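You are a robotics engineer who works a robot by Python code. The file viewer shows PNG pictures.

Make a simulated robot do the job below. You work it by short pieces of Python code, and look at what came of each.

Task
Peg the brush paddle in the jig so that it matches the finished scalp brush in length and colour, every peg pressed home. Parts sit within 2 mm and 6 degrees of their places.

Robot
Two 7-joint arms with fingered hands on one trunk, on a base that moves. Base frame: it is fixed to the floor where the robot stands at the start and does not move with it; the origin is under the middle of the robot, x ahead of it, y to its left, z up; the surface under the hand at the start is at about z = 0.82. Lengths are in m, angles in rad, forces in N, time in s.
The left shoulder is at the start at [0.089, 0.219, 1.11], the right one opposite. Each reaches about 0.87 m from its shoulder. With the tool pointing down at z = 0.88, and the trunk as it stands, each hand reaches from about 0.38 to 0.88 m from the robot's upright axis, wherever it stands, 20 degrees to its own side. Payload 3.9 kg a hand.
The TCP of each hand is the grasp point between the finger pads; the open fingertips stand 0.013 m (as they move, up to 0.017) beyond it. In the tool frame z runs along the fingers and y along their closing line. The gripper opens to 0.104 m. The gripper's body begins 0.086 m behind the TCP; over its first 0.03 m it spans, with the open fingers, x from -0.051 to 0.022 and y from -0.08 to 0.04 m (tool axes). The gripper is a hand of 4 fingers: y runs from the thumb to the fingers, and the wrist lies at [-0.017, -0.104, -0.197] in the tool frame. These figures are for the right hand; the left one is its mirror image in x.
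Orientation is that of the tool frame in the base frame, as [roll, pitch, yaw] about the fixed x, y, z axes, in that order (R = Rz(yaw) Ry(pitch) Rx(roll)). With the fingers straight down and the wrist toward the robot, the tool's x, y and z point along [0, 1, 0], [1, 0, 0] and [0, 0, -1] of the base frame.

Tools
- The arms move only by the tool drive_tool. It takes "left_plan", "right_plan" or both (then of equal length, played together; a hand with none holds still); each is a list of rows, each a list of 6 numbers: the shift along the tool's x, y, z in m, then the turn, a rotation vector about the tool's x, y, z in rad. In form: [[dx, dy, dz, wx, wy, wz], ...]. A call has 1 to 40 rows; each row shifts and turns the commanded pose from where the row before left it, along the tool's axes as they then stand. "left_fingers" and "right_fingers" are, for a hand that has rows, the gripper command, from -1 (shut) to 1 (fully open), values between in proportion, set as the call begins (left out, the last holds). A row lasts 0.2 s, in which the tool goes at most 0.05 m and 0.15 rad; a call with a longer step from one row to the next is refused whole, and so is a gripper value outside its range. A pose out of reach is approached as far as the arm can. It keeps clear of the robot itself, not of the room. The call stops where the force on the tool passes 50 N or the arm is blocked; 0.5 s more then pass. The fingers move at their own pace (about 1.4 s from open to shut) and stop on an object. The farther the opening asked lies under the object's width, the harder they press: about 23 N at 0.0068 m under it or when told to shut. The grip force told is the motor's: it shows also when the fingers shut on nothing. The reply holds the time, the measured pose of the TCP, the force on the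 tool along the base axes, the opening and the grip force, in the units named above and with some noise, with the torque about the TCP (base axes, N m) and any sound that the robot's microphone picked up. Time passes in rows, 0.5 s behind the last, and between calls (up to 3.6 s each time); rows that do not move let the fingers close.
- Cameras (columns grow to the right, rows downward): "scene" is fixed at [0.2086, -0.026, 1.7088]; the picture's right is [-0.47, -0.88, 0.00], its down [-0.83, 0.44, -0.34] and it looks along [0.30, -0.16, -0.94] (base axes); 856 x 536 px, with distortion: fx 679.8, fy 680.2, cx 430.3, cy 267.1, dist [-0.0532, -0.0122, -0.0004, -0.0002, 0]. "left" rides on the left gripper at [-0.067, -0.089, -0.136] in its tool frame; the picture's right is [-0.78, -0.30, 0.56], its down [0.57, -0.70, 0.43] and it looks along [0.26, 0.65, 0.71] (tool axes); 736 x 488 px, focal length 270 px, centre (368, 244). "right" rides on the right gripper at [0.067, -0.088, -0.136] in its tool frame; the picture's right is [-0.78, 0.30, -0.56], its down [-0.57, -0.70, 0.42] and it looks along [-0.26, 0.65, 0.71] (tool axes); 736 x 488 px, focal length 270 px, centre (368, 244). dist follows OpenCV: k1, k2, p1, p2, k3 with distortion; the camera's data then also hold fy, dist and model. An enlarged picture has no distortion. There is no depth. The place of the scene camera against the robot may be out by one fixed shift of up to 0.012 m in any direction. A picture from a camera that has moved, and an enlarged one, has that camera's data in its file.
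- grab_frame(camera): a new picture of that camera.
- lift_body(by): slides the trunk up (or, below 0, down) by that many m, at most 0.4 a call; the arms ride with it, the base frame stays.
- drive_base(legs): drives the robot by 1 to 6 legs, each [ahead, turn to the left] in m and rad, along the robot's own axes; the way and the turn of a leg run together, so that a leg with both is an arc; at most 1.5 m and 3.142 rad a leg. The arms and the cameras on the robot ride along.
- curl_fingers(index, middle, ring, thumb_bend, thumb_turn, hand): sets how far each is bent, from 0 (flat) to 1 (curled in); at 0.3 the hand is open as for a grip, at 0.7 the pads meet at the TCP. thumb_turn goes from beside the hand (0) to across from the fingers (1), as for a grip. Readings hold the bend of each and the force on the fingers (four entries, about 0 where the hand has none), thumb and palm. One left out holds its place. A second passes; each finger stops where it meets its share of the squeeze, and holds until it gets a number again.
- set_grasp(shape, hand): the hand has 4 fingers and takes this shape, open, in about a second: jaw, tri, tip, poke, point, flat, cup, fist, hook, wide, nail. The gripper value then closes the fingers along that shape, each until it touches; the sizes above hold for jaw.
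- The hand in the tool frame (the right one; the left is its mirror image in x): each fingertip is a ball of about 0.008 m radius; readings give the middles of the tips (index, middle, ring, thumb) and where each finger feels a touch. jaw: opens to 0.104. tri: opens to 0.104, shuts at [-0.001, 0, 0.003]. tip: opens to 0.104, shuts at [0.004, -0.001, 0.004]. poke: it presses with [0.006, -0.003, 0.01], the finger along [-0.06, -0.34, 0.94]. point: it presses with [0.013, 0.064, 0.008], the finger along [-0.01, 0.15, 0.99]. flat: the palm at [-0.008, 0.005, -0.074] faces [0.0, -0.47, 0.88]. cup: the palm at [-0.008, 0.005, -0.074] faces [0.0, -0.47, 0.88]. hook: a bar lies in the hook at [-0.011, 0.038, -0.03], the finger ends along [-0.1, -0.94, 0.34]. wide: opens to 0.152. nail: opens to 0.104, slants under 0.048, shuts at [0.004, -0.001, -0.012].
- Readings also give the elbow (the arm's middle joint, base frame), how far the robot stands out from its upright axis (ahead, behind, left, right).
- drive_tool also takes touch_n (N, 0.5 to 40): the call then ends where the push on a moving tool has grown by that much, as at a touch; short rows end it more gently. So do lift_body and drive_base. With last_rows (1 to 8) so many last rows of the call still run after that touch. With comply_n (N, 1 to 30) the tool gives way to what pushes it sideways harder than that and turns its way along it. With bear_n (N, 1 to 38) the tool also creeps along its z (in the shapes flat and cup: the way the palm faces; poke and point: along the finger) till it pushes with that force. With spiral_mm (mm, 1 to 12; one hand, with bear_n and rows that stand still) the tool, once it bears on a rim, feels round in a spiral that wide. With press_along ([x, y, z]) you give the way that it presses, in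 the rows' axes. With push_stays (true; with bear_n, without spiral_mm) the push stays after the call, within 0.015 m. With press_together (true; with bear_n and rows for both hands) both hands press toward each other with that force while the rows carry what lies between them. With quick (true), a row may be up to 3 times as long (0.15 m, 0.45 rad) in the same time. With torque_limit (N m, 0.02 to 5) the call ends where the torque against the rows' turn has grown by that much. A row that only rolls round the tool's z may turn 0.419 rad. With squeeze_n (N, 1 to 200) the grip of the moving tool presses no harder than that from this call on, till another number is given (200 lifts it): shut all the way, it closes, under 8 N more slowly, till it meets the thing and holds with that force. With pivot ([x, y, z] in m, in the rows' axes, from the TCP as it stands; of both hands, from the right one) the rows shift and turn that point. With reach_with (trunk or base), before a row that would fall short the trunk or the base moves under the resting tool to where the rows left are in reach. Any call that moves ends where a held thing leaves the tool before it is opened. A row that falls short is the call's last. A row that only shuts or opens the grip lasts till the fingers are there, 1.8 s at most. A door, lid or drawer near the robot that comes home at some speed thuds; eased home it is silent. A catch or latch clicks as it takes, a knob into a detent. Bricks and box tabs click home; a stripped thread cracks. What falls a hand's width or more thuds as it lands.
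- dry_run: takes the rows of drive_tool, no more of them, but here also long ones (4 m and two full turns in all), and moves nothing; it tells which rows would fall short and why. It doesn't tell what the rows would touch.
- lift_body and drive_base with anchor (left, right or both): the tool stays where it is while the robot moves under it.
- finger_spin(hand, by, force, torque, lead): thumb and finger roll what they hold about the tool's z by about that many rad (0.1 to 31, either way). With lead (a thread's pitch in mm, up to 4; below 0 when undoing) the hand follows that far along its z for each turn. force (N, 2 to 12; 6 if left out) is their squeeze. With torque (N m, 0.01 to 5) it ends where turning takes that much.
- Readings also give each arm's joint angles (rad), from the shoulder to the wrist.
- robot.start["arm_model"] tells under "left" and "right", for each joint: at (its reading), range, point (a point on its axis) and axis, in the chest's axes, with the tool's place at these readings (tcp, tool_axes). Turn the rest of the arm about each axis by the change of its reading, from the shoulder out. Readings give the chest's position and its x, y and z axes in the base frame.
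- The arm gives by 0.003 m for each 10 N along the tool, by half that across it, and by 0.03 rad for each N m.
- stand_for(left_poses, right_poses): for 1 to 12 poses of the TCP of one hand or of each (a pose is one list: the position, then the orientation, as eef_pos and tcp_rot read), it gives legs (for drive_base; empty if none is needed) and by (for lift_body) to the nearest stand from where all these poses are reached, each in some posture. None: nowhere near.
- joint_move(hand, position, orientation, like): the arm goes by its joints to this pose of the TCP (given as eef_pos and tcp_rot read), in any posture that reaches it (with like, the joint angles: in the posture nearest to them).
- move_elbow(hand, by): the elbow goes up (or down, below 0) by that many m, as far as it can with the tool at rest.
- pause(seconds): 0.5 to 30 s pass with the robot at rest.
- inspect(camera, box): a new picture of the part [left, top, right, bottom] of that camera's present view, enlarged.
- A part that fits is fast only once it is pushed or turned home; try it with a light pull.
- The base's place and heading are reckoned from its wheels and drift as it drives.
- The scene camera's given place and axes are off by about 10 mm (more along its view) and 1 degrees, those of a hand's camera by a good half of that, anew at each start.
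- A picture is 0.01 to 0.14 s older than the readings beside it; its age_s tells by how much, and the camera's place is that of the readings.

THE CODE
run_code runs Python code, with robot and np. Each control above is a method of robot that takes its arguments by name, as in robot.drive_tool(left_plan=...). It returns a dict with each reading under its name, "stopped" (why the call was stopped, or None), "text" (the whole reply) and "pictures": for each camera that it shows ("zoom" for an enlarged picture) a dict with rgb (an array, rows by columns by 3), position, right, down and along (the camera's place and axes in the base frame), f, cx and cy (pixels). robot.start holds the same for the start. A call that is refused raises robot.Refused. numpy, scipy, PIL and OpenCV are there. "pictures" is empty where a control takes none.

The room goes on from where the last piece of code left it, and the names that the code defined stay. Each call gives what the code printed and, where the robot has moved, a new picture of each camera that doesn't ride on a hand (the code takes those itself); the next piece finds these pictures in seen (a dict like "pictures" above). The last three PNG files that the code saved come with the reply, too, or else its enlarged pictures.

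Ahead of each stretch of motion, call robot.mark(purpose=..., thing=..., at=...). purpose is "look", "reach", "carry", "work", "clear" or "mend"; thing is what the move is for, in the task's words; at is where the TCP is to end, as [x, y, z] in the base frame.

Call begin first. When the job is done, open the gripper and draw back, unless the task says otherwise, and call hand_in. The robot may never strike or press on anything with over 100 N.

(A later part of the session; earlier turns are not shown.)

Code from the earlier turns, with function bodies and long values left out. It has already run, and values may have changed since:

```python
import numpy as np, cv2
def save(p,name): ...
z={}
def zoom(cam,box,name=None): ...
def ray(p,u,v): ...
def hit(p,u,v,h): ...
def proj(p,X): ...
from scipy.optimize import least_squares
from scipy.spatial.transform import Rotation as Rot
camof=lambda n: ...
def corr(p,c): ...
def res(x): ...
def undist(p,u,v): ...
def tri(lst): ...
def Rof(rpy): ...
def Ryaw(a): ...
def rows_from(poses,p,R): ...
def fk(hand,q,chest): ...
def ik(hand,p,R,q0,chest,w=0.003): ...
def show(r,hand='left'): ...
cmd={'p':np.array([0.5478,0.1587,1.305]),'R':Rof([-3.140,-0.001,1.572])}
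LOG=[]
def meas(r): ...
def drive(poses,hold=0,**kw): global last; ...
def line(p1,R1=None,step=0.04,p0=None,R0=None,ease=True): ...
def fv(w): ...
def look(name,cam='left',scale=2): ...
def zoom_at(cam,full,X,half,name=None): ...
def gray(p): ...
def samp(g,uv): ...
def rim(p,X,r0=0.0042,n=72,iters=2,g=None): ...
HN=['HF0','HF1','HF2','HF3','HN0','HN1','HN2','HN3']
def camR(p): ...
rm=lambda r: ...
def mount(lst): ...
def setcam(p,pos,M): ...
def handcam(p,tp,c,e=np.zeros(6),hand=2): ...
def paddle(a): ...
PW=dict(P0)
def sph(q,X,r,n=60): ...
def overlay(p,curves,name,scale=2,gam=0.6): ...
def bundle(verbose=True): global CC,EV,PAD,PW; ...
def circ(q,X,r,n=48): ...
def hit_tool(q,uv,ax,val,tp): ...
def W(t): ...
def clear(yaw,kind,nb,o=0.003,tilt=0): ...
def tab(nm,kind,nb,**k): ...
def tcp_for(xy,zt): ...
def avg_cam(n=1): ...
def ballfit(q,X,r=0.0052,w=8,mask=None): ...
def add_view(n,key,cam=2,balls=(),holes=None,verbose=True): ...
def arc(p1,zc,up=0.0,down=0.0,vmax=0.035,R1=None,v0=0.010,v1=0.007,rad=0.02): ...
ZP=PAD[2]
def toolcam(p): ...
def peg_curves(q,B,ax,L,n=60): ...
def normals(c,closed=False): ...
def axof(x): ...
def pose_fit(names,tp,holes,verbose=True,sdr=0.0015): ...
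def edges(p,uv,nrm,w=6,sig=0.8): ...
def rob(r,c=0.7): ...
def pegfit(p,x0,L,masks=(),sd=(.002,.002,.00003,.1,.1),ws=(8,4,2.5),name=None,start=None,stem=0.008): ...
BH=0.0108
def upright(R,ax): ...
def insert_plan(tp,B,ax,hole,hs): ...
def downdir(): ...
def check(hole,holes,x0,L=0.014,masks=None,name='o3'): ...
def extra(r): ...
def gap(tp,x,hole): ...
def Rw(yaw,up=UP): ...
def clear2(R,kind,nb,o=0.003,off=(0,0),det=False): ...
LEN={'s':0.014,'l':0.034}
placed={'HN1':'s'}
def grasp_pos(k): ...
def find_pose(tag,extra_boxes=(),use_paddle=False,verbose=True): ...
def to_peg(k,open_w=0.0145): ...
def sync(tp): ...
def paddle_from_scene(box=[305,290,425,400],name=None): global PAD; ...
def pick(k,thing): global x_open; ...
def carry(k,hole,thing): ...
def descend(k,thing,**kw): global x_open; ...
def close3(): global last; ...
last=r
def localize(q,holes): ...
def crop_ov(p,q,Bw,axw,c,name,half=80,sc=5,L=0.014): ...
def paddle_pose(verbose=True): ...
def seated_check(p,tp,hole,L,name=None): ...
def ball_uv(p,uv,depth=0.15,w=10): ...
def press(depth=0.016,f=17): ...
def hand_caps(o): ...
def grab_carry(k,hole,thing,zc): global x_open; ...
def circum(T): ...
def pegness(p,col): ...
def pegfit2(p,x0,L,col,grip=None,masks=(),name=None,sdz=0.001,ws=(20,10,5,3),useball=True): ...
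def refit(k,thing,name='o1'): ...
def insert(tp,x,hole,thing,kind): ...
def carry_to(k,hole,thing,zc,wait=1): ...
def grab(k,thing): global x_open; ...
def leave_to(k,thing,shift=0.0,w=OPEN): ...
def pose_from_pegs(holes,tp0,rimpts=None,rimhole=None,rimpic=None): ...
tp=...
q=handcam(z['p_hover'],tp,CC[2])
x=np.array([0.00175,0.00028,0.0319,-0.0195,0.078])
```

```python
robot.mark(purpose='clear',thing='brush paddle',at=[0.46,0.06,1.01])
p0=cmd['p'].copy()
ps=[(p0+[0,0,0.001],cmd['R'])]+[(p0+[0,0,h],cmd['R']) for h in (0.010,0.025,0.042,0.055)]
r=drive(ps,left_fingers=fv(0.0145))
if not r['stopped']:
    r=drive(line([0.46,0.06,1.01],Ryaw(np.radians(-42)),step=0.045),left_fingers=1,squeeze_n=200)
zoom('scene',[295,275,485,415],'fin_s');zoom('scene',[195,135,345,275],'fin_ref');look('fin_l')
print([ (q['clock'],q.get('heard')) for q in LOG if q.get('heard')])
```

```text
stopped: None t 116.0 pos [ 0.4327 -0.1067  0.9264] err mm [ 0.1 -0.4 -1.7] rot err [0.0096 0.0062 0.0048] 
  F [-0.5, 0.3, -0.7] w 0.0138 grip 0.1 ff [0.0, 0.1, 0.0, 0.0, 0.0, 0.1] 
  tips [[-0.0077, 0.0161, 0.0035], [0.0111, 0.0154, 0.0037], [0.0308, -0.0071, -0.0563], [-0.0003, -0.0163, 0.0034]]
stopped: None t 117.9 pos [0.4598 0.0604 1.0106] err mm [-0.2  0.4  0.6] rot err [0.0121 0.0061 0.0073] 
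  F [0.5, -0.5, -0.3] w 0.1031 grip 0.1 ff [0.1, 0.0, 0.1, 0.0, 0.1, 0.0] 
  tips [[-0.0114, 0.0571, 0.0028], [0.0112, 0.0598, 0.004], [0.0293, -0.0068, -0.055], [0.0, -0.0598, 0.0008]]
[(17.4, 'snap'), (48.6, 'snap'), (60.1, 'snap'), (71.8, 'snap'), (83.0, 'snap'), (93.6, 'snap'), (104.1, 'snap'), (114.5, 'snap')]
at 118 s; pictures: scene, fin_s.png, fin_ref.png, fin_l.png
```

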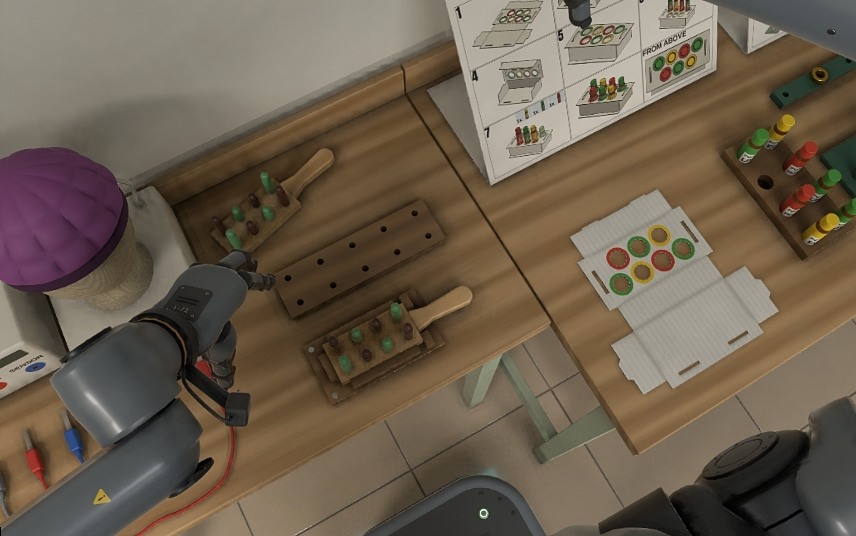

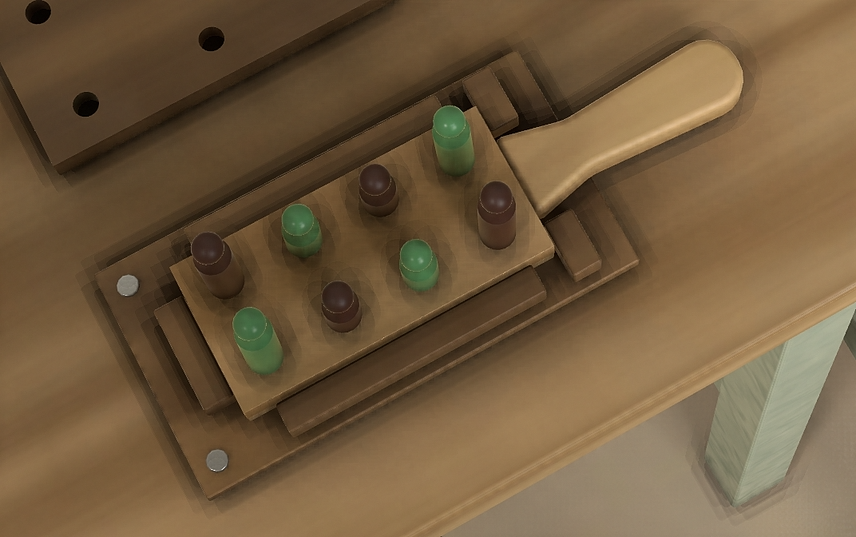

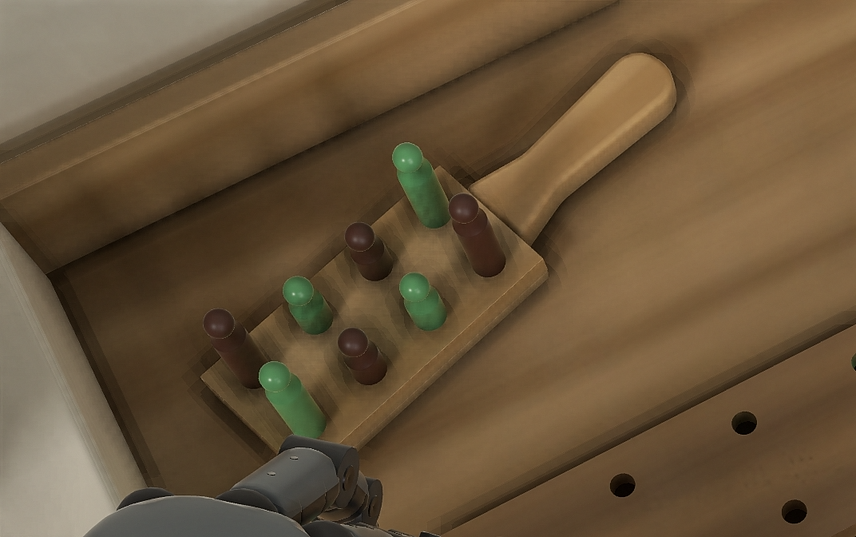

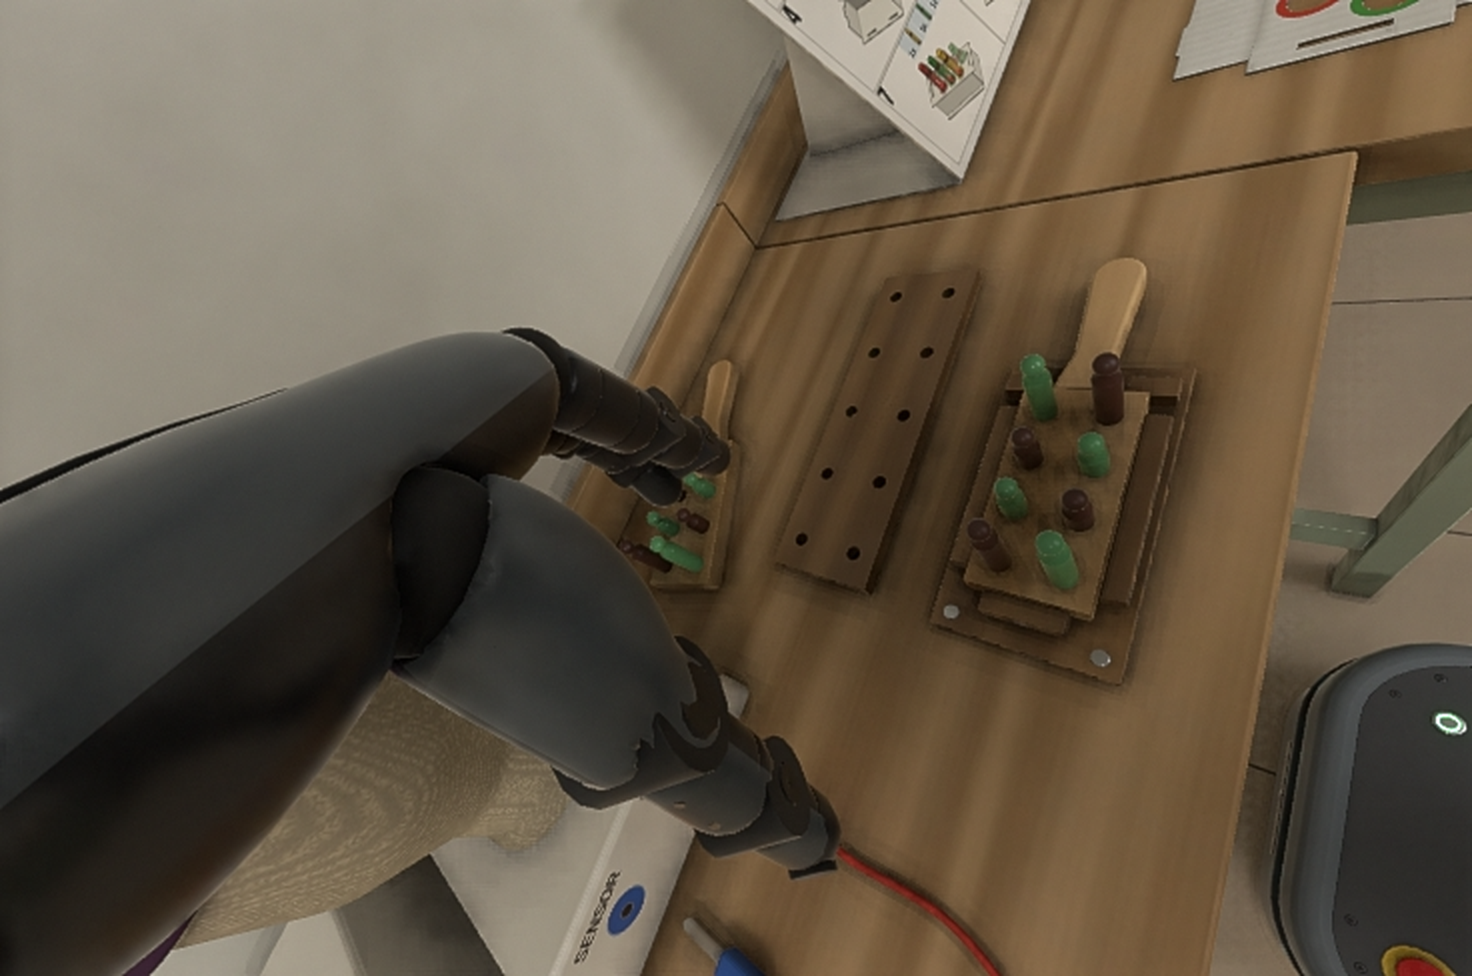

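```python
inrack=set()
tp=find_pose('fin')
pl_=zoom('left',[470,168,610,312],'fin_lz');ps_=zoom('scene',[318,292,428,388],'fin_sz')
ql=handcam(pl_,tp,CC[2]);qs=corr(ps_,CC[0]);R_=[]
for h in HN:
    X=PW[h]+[0,0,LEN[placed[h]]+BH]
    a=ballfit(ql,X,0.0053,w=10);b=ballfit(qs,X,0.0053,w=10)
    Y=tri([(ql,a[0]),(qs,b[0])]);d=Y-X;R_.append(d)
    print(h,placed[h],'head offset mm',(d*1e3).round(2),'lean deg %.1f'%np.degrees(np.hypot(*d[:2])/(LEN[placed[h]]+BH)),'fit',round(a[2],2),round(b[2],2))
print('finished brush head heights',[round((PW[k][2]-PW['cNL'][2])*1e3,1) for k in ['F0','F1','F2','F3','N0','N1','N2','N3']])
```

```text
used ['RF0', 'RF1', 'RF2', 'RF3', 'RF4', 'RN0', 'RN1', 'RN2', 'RN3', 'RN4'] e [-0.1  -0.83 -0.08 -1.08  0.33 -0.76] rms 0.4
HF0 l head offset mm [ 1.1   0.11 -0.65] lean deg 1.4 fit 0.32 0.32
HF1 s head offset mm [ 0.85 -0.73 -0.35] lean deg 2.6 fit 0.26 0.19
HF2 s head offset mm [ 0.42 -0.03 -0.93] lean deg 1.0 fit 0.22 0.26
HF3 l head offset mm [ 0.15  0.15 -0.33] lean deg 0.3 fit 0.14 0.11
HN0 l head offset mm [ 1.79 -0.52 -0.14] lean deg 2.4 fit 0.2 0.19
HN1 s head offset mm [ 0.56 -0.19 -0.65] lean deg 1.4 fit 0.22 0.27
HN2 s head offset mm [ 0.19  0.28 -0.42] lean deg 0.8 fit 0.26 0.19
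HN3 l head offset mm [-0.56 -0.81 -0.16] lean deg 1.3 fit 0.18 0.25
finished brush head heights [np.float64(45.1), np.float64(25.6), np.float64(25.3), np.float64(46.0), np.float64(45.4), np.float64(25.4), np.float64(26.0), np.float64(45.5)]
at 118 s; pictures: fin_lz.png, fin_sz.png
```

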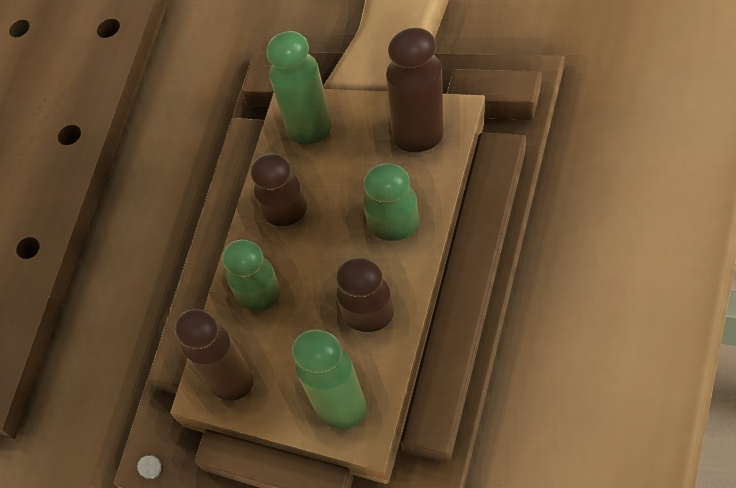

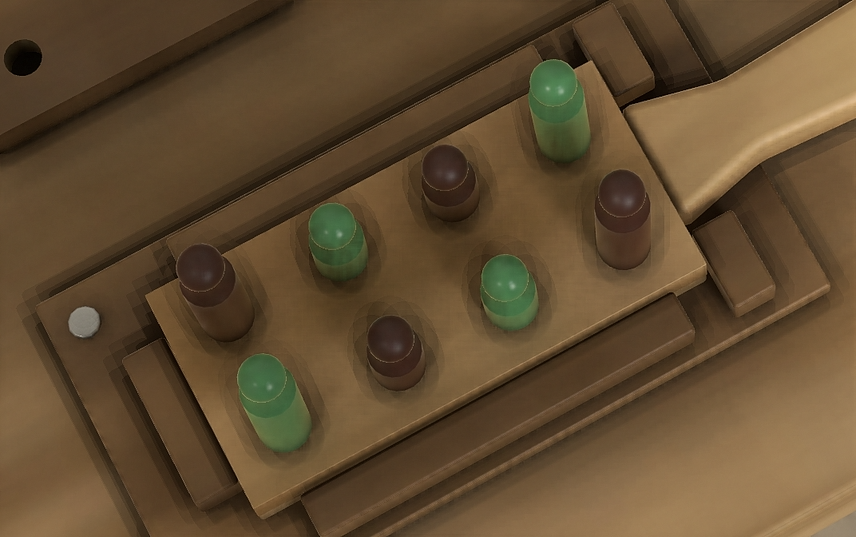

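Request:
hand_in()

```text
Handed in.
```

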